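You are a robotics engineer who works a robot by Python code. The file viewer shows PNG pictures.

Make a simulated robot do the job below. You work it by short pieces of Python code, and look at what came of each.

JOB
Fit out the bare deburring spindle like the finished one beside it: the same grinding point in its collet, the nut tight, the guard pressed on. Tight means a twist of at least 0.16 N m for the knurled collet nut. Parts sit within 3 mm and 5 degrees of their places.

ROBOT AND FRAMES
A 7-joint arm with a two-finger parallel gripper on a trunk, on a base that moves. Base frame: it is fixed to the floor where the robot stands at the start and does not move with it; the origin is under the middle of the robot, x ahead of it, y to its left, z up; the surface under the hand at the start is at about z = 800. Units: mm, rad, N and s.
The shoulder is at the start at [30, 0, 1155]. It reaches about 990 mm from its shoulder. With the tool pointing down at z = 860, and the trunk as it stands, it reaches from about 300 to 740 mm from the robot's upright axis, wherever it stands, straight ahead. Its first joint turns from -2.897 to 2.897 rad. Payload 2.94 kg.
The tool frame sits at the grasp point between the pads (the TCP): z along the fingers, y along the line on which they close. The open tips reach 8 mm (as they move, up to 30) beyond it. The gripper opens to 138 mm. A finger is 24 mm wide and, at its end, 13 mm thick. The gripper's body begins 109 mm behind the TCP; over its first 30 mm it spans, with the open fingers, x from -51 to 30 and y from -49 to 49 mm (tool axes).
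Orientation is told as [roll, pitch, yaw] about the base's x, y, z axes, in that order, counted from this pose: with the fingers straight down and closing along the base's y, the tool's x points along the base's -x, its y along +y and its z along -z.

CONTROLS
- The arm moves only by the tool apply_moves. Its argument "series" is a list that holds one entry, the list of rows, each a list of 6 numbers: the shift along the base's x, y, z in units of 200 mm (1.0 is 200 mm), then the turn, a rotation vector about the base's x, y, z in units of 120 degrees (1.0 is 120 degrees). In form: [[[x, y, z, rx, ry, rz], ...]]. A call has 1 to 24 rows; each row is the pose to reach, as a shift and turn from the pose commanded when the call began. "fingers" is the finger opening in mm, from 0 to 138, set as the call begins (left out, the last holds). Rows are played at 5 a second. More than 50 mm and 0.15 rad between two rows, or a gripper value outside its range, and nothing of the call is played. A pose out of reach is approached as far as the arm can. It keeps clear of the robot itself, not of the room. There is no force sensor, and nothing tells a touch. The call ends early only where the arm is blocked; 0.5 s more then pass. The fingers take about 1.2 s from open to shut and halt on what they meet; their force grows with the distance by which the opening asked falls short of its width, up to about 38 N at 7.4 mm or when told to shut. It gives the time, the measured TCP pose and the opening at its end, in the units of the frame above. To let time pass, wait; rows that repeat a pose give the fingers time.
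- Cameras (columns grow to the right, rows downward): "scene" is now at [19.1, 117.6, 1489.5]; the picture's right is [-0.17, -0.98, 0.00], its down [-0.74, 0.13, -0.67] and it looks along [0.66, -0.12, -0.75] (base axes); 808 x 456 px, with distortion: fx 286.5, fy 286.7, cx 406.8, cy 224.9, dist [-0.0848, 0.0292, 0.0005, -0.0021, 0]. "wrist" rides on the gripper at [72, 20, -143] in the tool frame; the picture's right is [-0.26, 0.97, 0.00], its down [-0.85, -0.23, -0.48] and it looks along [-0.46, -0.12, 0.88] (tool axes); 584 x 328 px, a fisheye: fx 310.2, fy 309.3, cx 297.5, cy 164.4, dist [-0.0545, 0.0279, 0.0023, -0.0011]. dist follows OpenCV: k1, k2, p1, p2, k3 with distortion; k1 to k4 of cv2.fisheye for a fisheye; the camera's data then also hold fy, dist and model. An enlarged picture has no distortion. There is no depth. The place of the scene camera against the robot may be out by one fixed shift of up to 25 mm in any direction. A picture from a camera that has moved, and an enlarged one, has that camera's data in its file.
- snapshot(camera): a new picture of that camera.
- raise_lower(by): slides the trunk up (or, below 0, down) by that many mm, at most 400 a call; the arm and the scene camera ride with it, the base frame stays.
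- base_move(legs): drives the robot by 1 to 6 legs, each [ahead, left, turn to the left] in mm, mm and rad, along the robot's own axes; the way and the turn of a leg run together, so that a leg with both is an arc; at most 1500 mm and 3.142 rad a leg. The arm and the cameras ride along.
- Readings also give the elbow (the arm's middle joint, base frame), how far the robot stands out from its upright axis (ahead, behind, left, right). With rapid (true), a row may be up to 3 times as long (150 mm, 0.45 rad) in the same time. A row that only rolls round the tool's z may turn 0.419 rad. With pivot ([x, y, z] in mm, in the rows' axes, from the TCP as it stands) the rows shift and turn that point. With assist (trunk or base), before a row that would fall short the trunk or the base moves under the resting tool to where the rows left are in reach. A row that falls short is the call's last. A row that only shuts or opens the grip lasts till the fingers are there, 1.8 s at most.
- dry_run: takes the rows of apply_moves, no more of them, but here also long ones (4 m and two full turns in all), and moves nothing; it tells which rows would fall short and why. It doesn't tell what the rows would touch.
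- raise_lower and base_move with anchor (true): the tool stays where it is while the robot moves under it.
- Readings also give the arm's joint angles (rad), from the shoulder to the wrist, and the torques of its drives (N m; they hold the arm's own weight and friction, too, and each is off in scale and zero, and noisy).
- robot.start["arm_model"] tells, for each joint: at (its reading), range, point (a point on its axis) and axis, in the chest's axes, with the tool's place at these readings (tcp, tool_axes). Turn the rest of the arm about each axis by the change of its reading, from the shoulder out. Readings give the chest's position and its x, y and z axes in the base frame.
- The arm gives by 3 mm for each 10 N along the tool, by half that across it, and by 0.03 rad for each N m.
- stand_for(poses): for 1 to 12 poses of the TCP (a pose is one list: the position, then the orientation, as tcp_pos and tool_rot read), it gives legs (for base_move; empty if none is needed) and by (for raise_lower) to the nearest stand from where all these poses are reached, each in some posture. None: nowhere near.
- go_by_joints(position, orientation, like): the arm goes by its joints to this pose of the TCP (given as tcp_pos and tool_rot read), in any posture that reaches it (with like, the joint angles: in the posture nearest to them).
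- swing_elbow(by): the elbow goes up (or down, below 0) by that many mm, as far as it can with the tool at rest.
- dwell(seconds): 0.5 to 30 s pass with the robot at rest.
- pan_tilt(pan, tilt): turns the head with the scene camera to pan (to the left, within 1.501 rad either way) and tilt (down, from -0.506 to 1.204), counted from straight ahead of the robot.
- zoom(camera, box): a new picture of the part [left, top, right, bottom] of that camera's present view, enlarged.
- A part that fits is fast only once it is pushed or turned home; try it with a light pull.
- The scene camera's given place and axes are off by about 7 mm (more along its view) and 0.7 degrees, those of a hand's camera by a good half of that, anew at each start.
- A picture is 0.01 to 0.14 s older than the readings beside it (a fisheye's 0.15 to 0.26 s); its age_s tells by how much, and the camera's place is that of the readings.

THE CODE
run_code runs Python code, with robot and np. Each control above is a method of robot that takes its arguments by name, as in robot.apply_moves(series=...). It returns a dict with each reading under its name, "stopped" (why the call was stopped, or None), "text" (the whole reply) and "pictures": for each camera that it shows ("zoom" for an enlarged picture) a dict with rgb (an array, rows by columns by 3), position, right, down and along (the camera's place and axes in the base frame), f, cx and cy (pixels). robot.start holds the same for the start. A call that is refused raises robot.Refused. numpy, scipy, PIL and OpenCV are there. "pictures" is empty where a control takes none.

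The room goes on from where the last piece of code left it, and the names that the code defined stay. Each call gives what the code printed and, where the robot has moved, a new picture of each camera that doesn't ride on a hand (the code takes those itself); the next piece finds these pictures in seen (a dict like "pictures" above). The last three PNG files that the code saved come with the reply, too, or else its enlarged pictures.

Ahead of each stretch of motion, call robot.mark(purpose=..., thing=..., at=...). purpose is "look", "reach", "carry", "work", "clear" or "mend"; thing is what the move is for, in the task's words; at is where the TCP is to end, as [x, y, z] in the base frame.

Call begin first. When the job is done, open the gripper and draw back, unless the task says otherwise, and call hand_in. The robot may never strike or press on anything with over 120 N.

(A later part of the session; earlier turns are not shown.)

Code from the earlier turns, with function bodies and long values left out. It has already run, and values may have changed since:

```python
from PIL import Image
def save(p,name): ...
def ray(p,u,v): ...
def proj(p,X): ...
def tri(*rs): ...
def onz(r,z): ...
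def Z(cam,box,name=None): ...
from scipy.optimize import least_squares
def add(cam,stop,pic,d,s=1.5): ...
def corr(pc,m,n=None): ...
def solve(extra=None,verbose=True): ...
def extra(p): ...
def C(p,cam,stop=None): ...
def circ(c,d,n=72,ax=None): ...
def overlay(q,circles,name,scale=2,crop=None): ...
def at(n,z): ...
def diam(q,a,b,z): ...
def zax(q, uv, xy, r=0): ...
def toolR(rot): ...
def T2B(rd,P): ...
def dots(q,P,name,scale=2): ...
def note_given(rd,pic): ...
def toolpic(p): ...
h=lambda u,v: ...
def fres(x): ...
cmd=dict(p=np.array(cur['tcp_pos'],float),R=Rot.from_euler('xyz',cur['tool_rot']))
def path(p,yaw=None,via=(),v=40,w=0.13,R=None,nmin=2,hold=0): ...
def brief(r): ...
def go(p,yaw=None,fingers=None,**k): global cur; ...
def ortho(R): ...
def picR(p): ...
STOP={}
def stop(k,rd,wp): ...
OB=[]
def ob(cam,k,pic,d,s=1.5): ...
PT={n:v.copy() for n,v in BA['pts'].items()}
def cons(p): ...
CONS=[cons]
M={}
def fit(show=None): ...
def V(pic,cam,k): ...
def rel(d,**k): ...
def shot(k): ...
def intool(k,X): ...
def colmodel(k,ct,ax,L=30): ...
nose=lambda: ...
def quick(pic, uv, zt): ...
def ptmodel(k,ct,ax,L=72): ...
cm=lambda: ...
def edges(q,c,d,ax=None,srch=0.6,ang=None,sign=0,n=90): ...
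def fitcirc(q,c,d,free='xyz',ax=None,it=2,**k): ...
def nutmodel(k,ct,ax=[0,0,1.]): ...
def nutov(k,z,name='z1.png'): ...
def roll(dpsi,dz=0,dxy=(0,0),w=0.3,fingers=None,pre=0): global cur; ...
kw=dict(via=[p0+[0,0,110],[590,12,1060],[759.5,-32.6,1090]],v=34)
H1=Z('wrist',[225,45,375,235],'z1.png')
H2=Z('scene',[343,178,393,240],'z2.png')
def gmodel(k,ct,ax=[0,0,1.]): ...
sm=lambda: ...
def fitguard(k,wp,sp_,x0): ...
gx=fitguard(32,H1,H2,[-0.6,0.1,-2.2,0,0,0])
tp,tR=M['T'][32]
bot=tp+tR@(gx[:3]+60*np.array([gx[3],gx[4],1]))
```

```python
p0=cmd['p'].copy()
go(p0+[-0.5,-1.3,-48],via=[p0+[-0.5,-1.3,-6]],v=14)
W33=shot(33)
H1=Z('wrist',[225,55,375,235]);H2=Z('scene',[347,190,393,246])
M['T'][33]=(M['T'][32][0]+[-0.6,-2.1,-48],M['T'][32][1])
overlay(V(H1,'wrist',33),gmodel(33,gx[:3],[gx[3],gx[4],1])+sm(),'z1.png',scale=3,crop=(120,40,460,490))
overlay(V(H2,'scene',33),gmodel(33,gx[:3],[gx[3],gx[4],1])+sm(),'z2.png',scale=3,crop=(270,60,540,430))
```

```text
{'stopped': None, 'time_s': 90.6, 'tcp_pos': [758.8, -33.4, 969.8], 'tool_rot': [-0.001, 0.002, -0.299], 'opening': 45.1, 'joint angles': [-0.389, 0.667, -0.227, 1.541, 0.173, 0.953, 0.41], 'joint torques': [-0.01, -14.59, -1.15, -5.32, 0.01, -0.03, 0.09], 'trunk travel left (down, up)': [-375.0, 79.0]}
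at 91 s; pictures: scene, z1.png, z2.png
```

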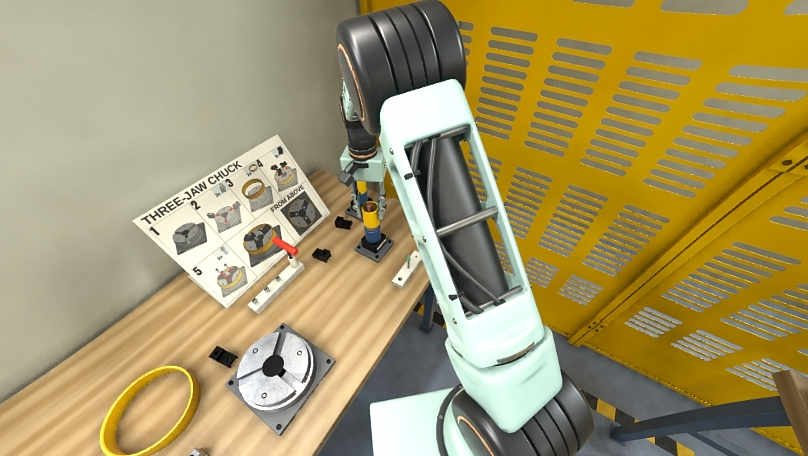

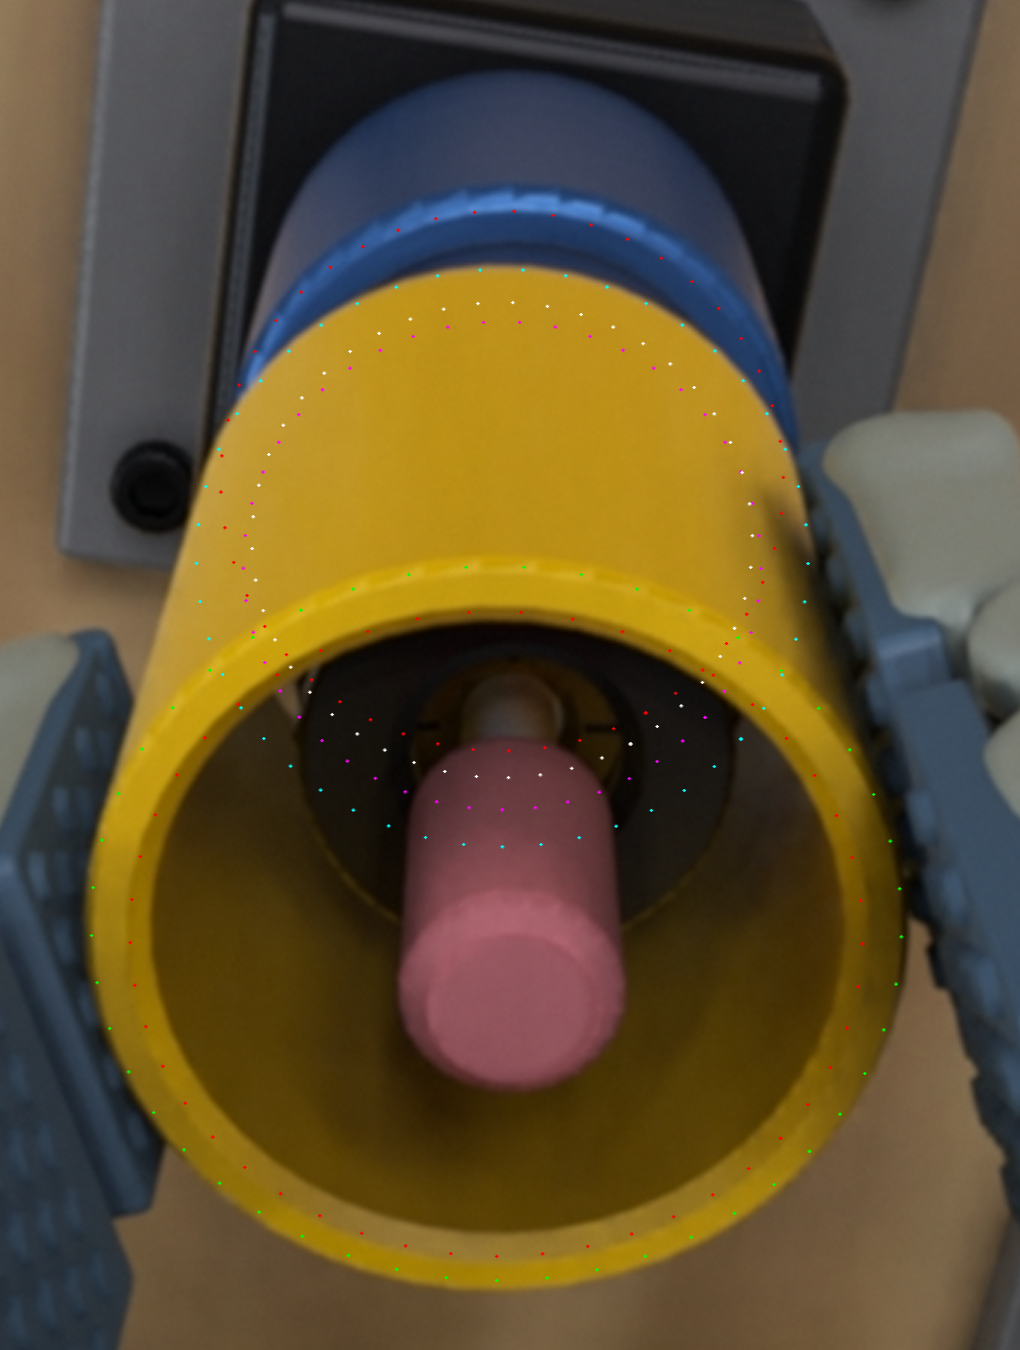

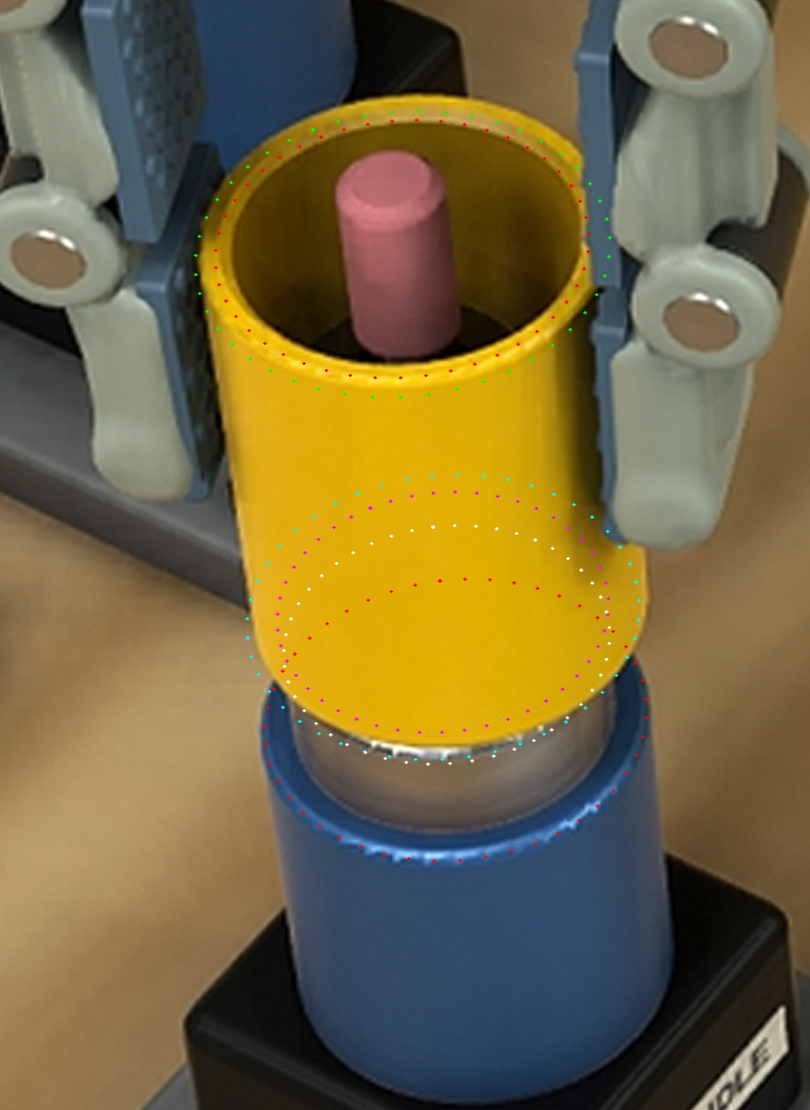

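```python
robot.mark(purpose='work',thing='guard',at=[759,-32.5,952.5])
p0=cmd['p'].copy()
go(p0+[-0.7,0.6,-22],via=[p0+[-0.7,0.6,-2]],v=5)
W34=shot(34);print(cmd['p'])
H1=Z('wrist',[225,55,375,235],'z1.png');H2=Z('scene',[347,190,393,246])
gm=lambda z:[(np.r_[PT['sp'][:2],z-.7],45.8),(np.r_[PT['sp'][:2],z-59.3],45.8),(np.r_[PT['sp'][:2],980.6],8.5)]
overlay(V(H2,'scene',34),gm(954.3),'z2.png',scale=3,crop=(270,60,540,430))
```

```text
{'stopped': None, 'time_s': 92.2, 'tcp_pos': [758.0, -31.3, 951.8], 'tool_rot': [-0.001, -0.004, -0.3], 'opening': 45.1, 'joint angles': [-0.389, 0.695, -0.222, 1.553, 0.176, 0.911, 0.412], 'joint torques': [0.13, -10.57, -0.24, -2.91, 0.12, 0.32, 0.09], 'trunk travel left (down, up)': [-375.0, 79.0]}
[758.3 -33.3 948. ]
at 92 s; pictures: scene, z1.png, z2.png
```

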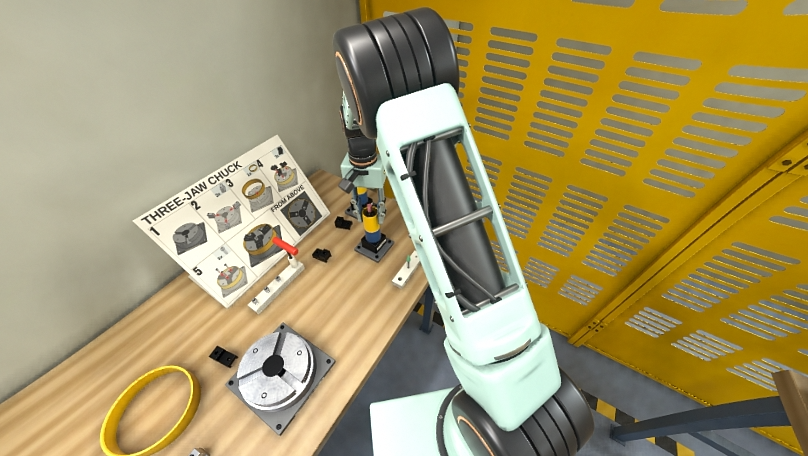

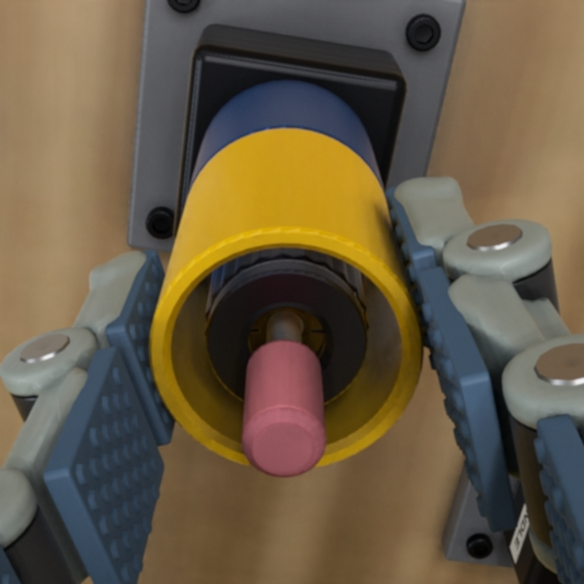

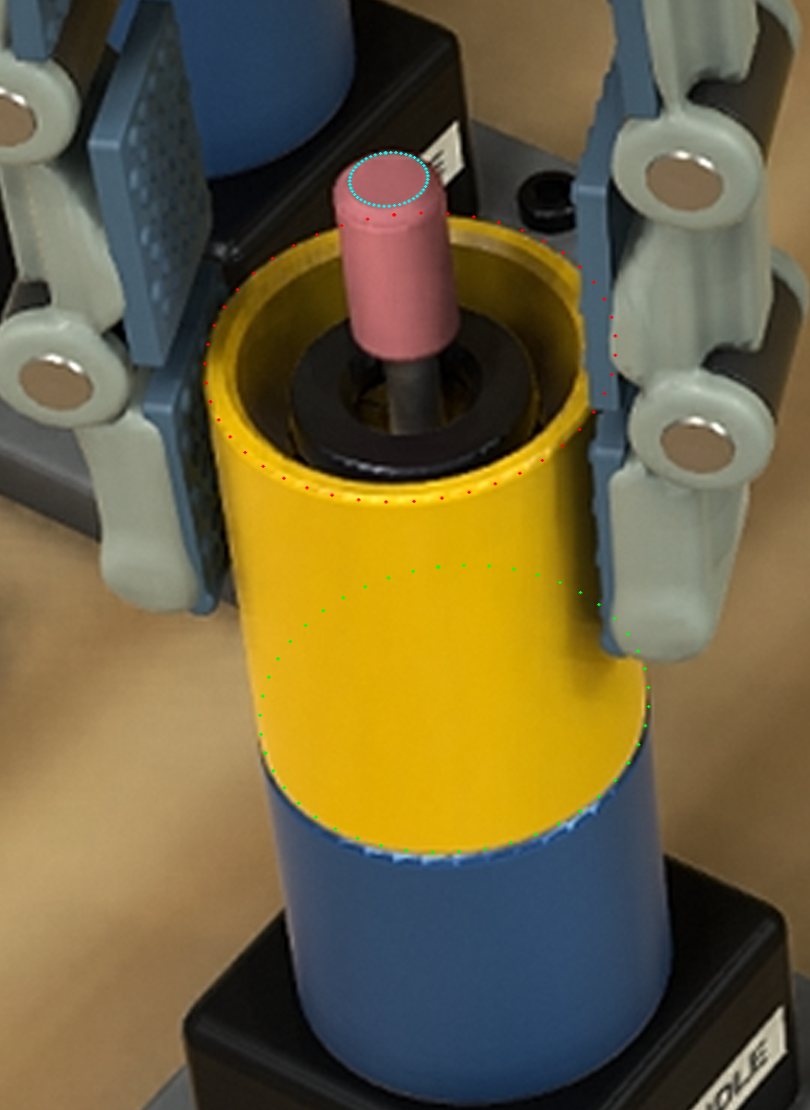

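```python
rel([0.3,0.3,-4.5],v=2.5)
W35=shot(35);print(cmd['p'])
H1=Z('wrist',[225,55,375,235],'z1.png');H2=Z('scene',[347,190,393,246])
overlay(V(H2,'scene',35),gm(954.3),'z2.png',scale=3,crop=(270,60,540,430))
```

```text
{'stopped': None, 'time_s': 92.8, 'tcp_pos': [758.0, -31.3, 951.8], 'tool_rot': [-0.001, -0.006, -0.3], 'opening': 45.1, 'joint angles': [-0.389, 0.696, -0.222, 1.552, 0.176, 0.909, 0.412], 'joint torques': [0.1, -6.73, 0.28, -1.1, 0.09, -0.32, 0.14], 'trunk travel left (down, up)': [-375.0, 79.0]}
[758.6 -33.  943.5]
at 93 s; pictures: scene, z1.png, z2.png
```

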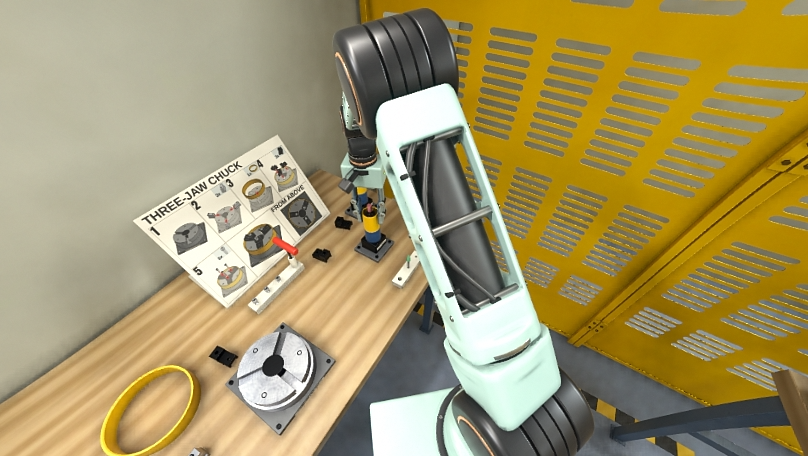

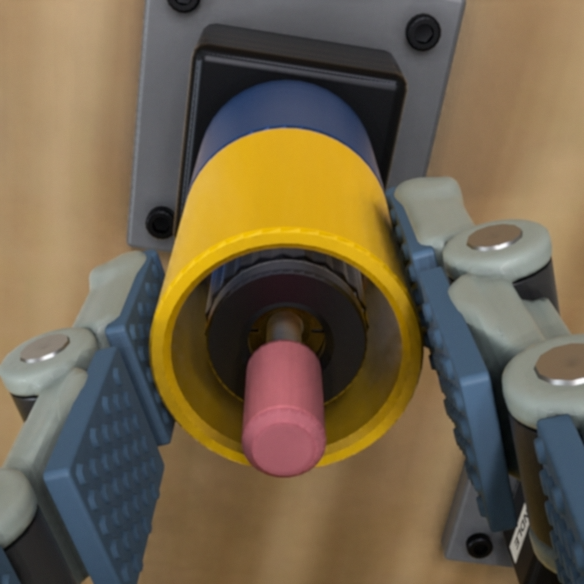

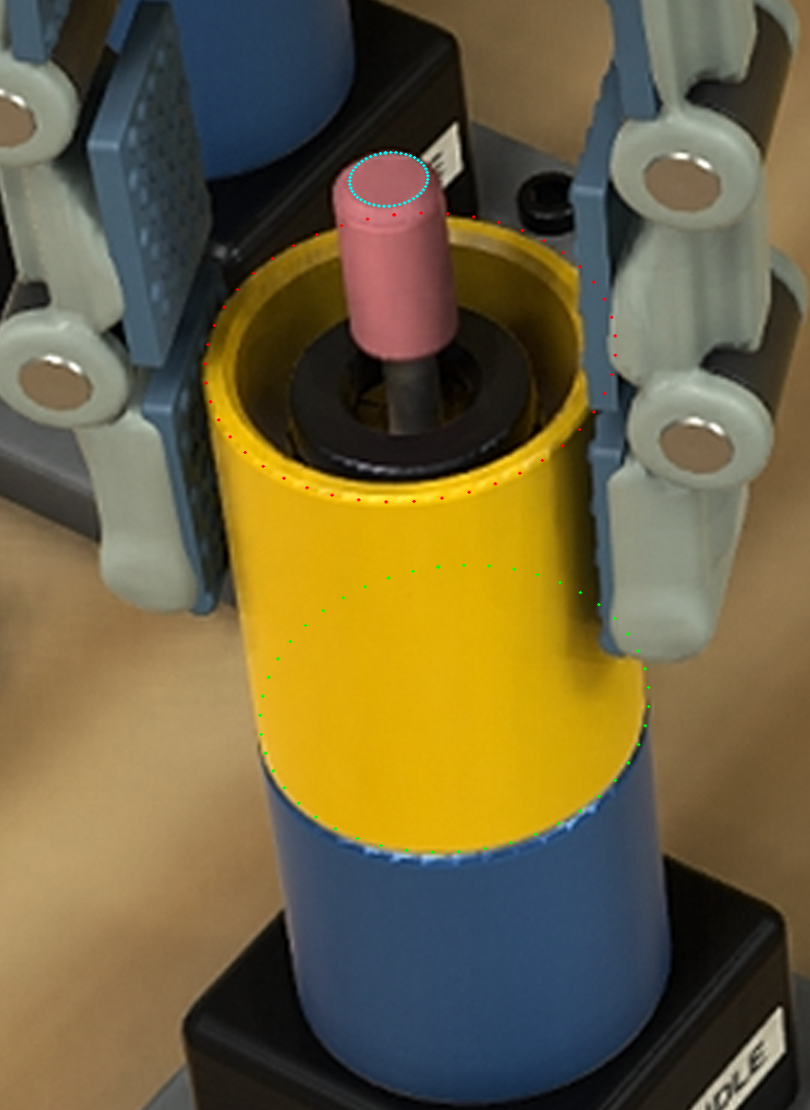

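```python
go([758.8,-32.7,955.2],v=4)
W36=shot(36);print(cmd['p'])
H2=Z('scene',[347,190,393,246])
overlay(V(H2,'scene',36),gm(954.3),'z2.png',scale=3,crop=(270,60,540,430))
```

```text
{'stopped': None, 'time_s': 93.7, 'tcp_pos': [758.1, -31.3, 951.8], 'tool_rot': [-0.001, -0.002, -0.3], 'opening': 45.1, 'joint angles': [-0.387, 0.691, -0.22, 1.555, 0.176, 0.913, 0.412], 'joint torques': [0.22, -16.44, -0.66, -5.89, 0.05, 0.48, 0.06], 'trunk travel left (down, up)': [-375.0, 79.0]}
[758.8 -32.7 955.2]
at 94 s; pictures: scene, z2.png
```

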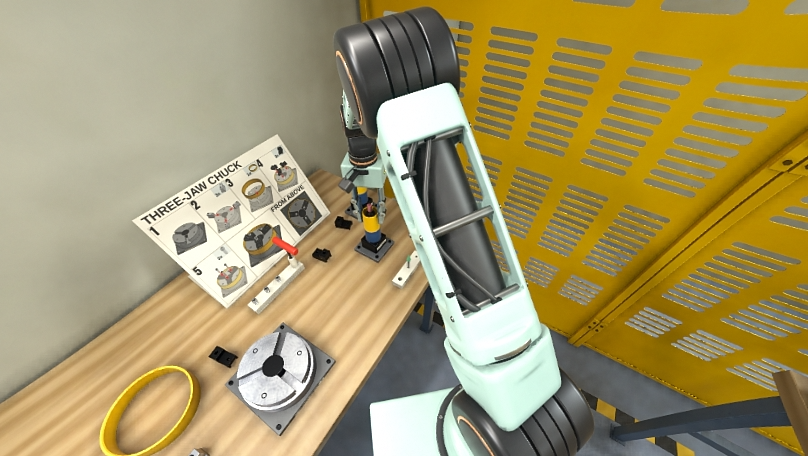

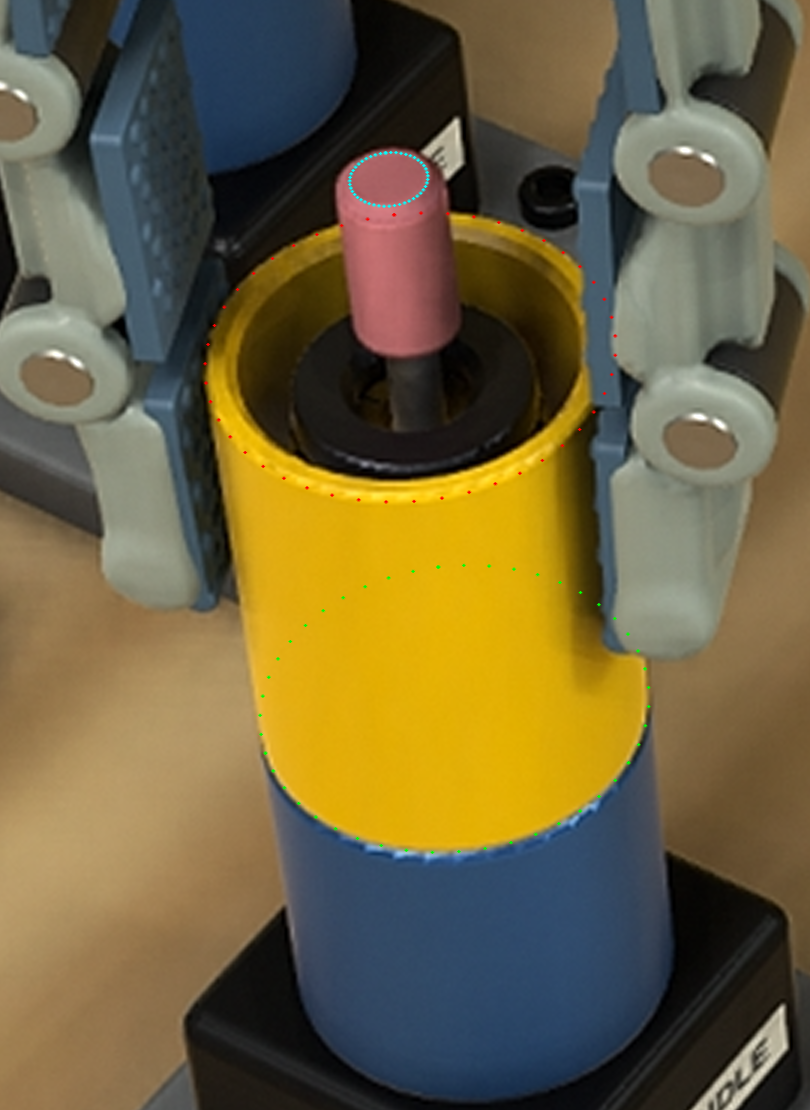

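```python
robot.mark(purpose='clear',thing='guard',at=[660,-110,1120])
rel([0,0,-1.5],fingers=85,nmin=1)
p0=cmd['p'].copy()
go([660,-110,1120],via=[p0+[0,0,125]],v=38)
W37=shot(37)
Image.fromarray(W37['rgb']).resize((1168,656),Image.LANCZOS).save('s.png')
H2=Z('scene',[335,160,400,265],'z1.png')
H3=Z('scene',[345,163,390,240])
ref=PT['ptop2'][:2]
overlay(V(H3,'scene',37),gm(954.3)+[(np.r_[PT['sp'][:2],949.6],27.2),(np.r_[ref,953.6],45.8),(np.r_[ref,895],45.8),(np.r_[ref,980.6],8.5),(np.r_[ref,949.6],27.2)],'z2.png',scale=3,crop=(270,0,540,455))
```

```text
{'stopped': None, 'time_s': 94.5, 'tcp_pos': [758.6, -31.8, 952.4], 'tool_rot': [-0.001, -0.002, -0.3], 'opening': 85.5, 'joint angles': [-0.391, 0.689, -0.22, 1.559, 0.176, 0.911, 0.414], 'joint torques': [0.64, -13.87, -0.83, -5.37, 0.05, 0.11, 0.11], 'trunk travel left (down, up)': [-375.0, 79.0]}
{'stopped': None, 'time_s': 96.5, 'tcp_pos': [660.1, -110.6, 1118.6], 'tool_rot': [0.004, -0.005, -0.3], 'opening': 85.5, 'joint angles': [-0.363, 0.204, -0.284, 1.792, 0.063, 1.148, 0.36], 'joint torques': [-0.13, -8.74, -0.5, -6.39, -0.06, 0.09, 0.19], 'trunk travel left (down, up)': [-375.0, 79.0]}
at 97 s; pictures: scene, s.png, z1.png, z2.png
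```

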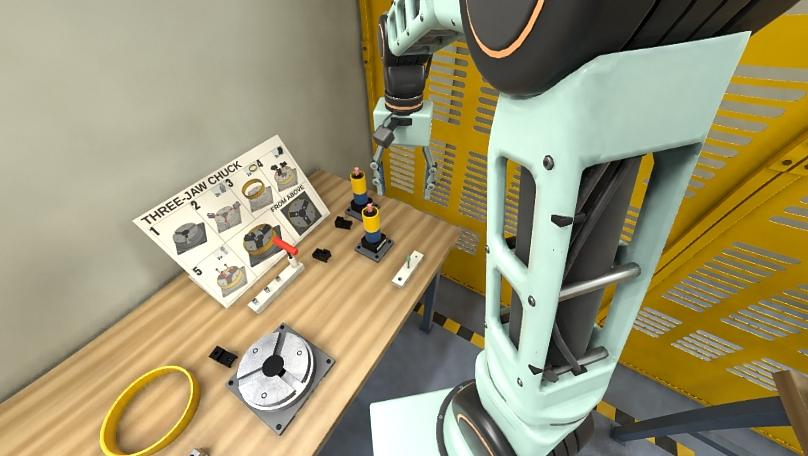

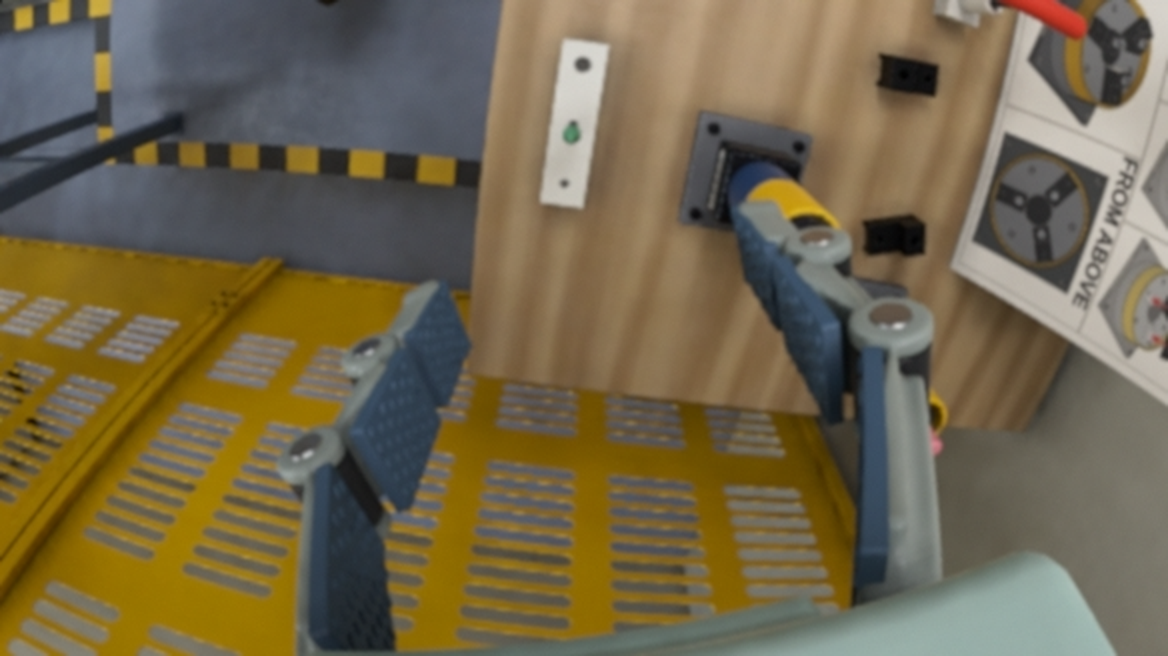

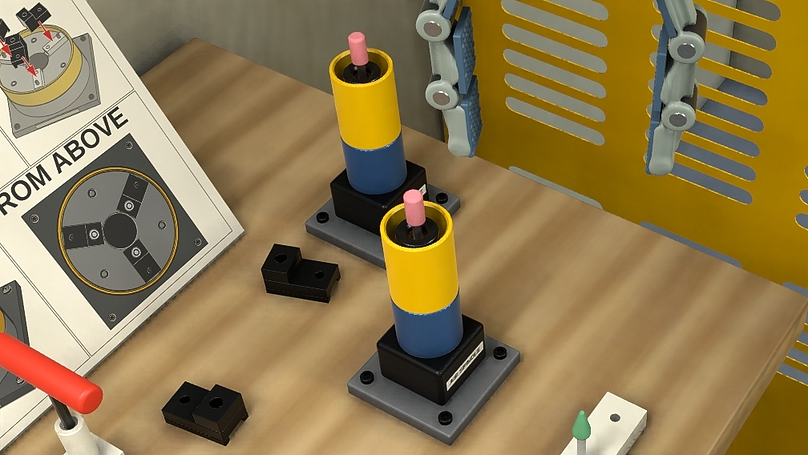

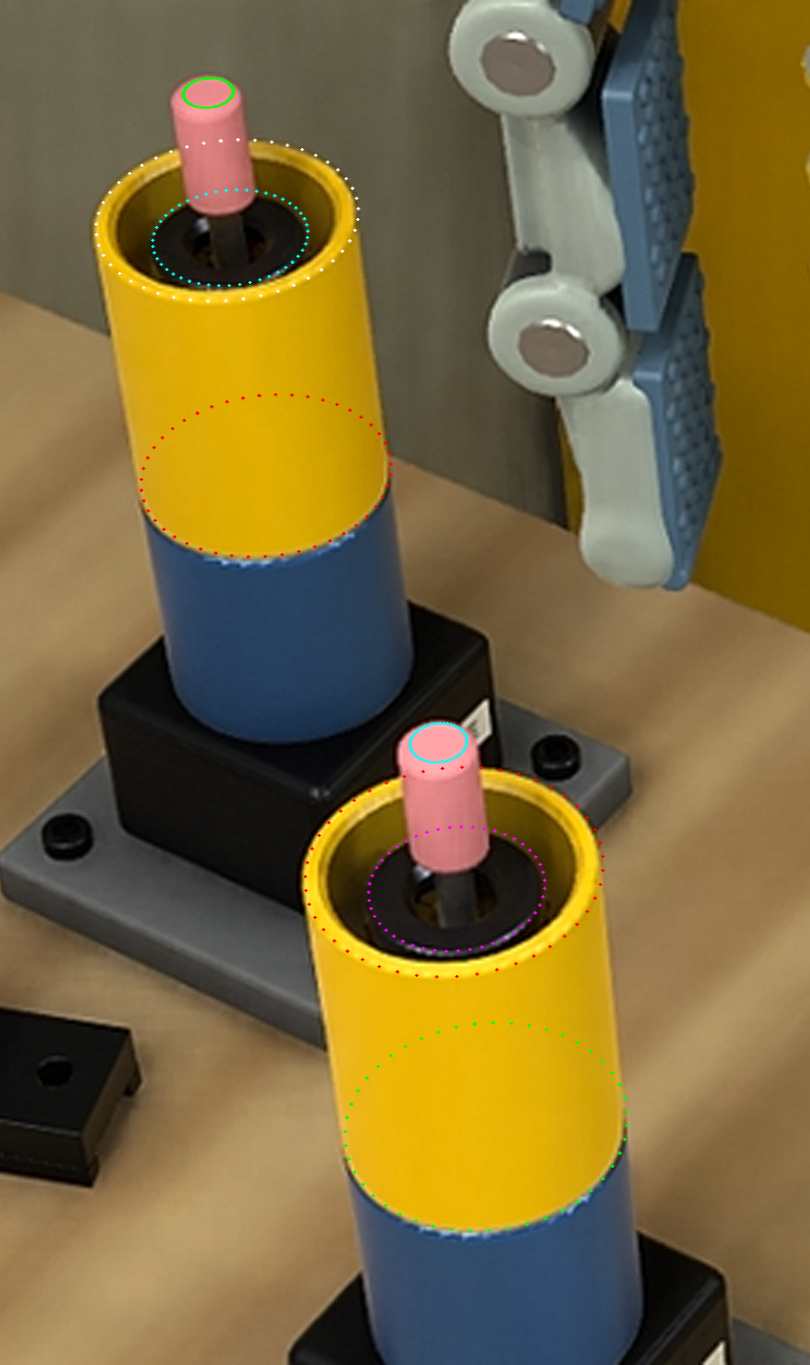

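Request:
hand_in()

```text
Handed in.
```

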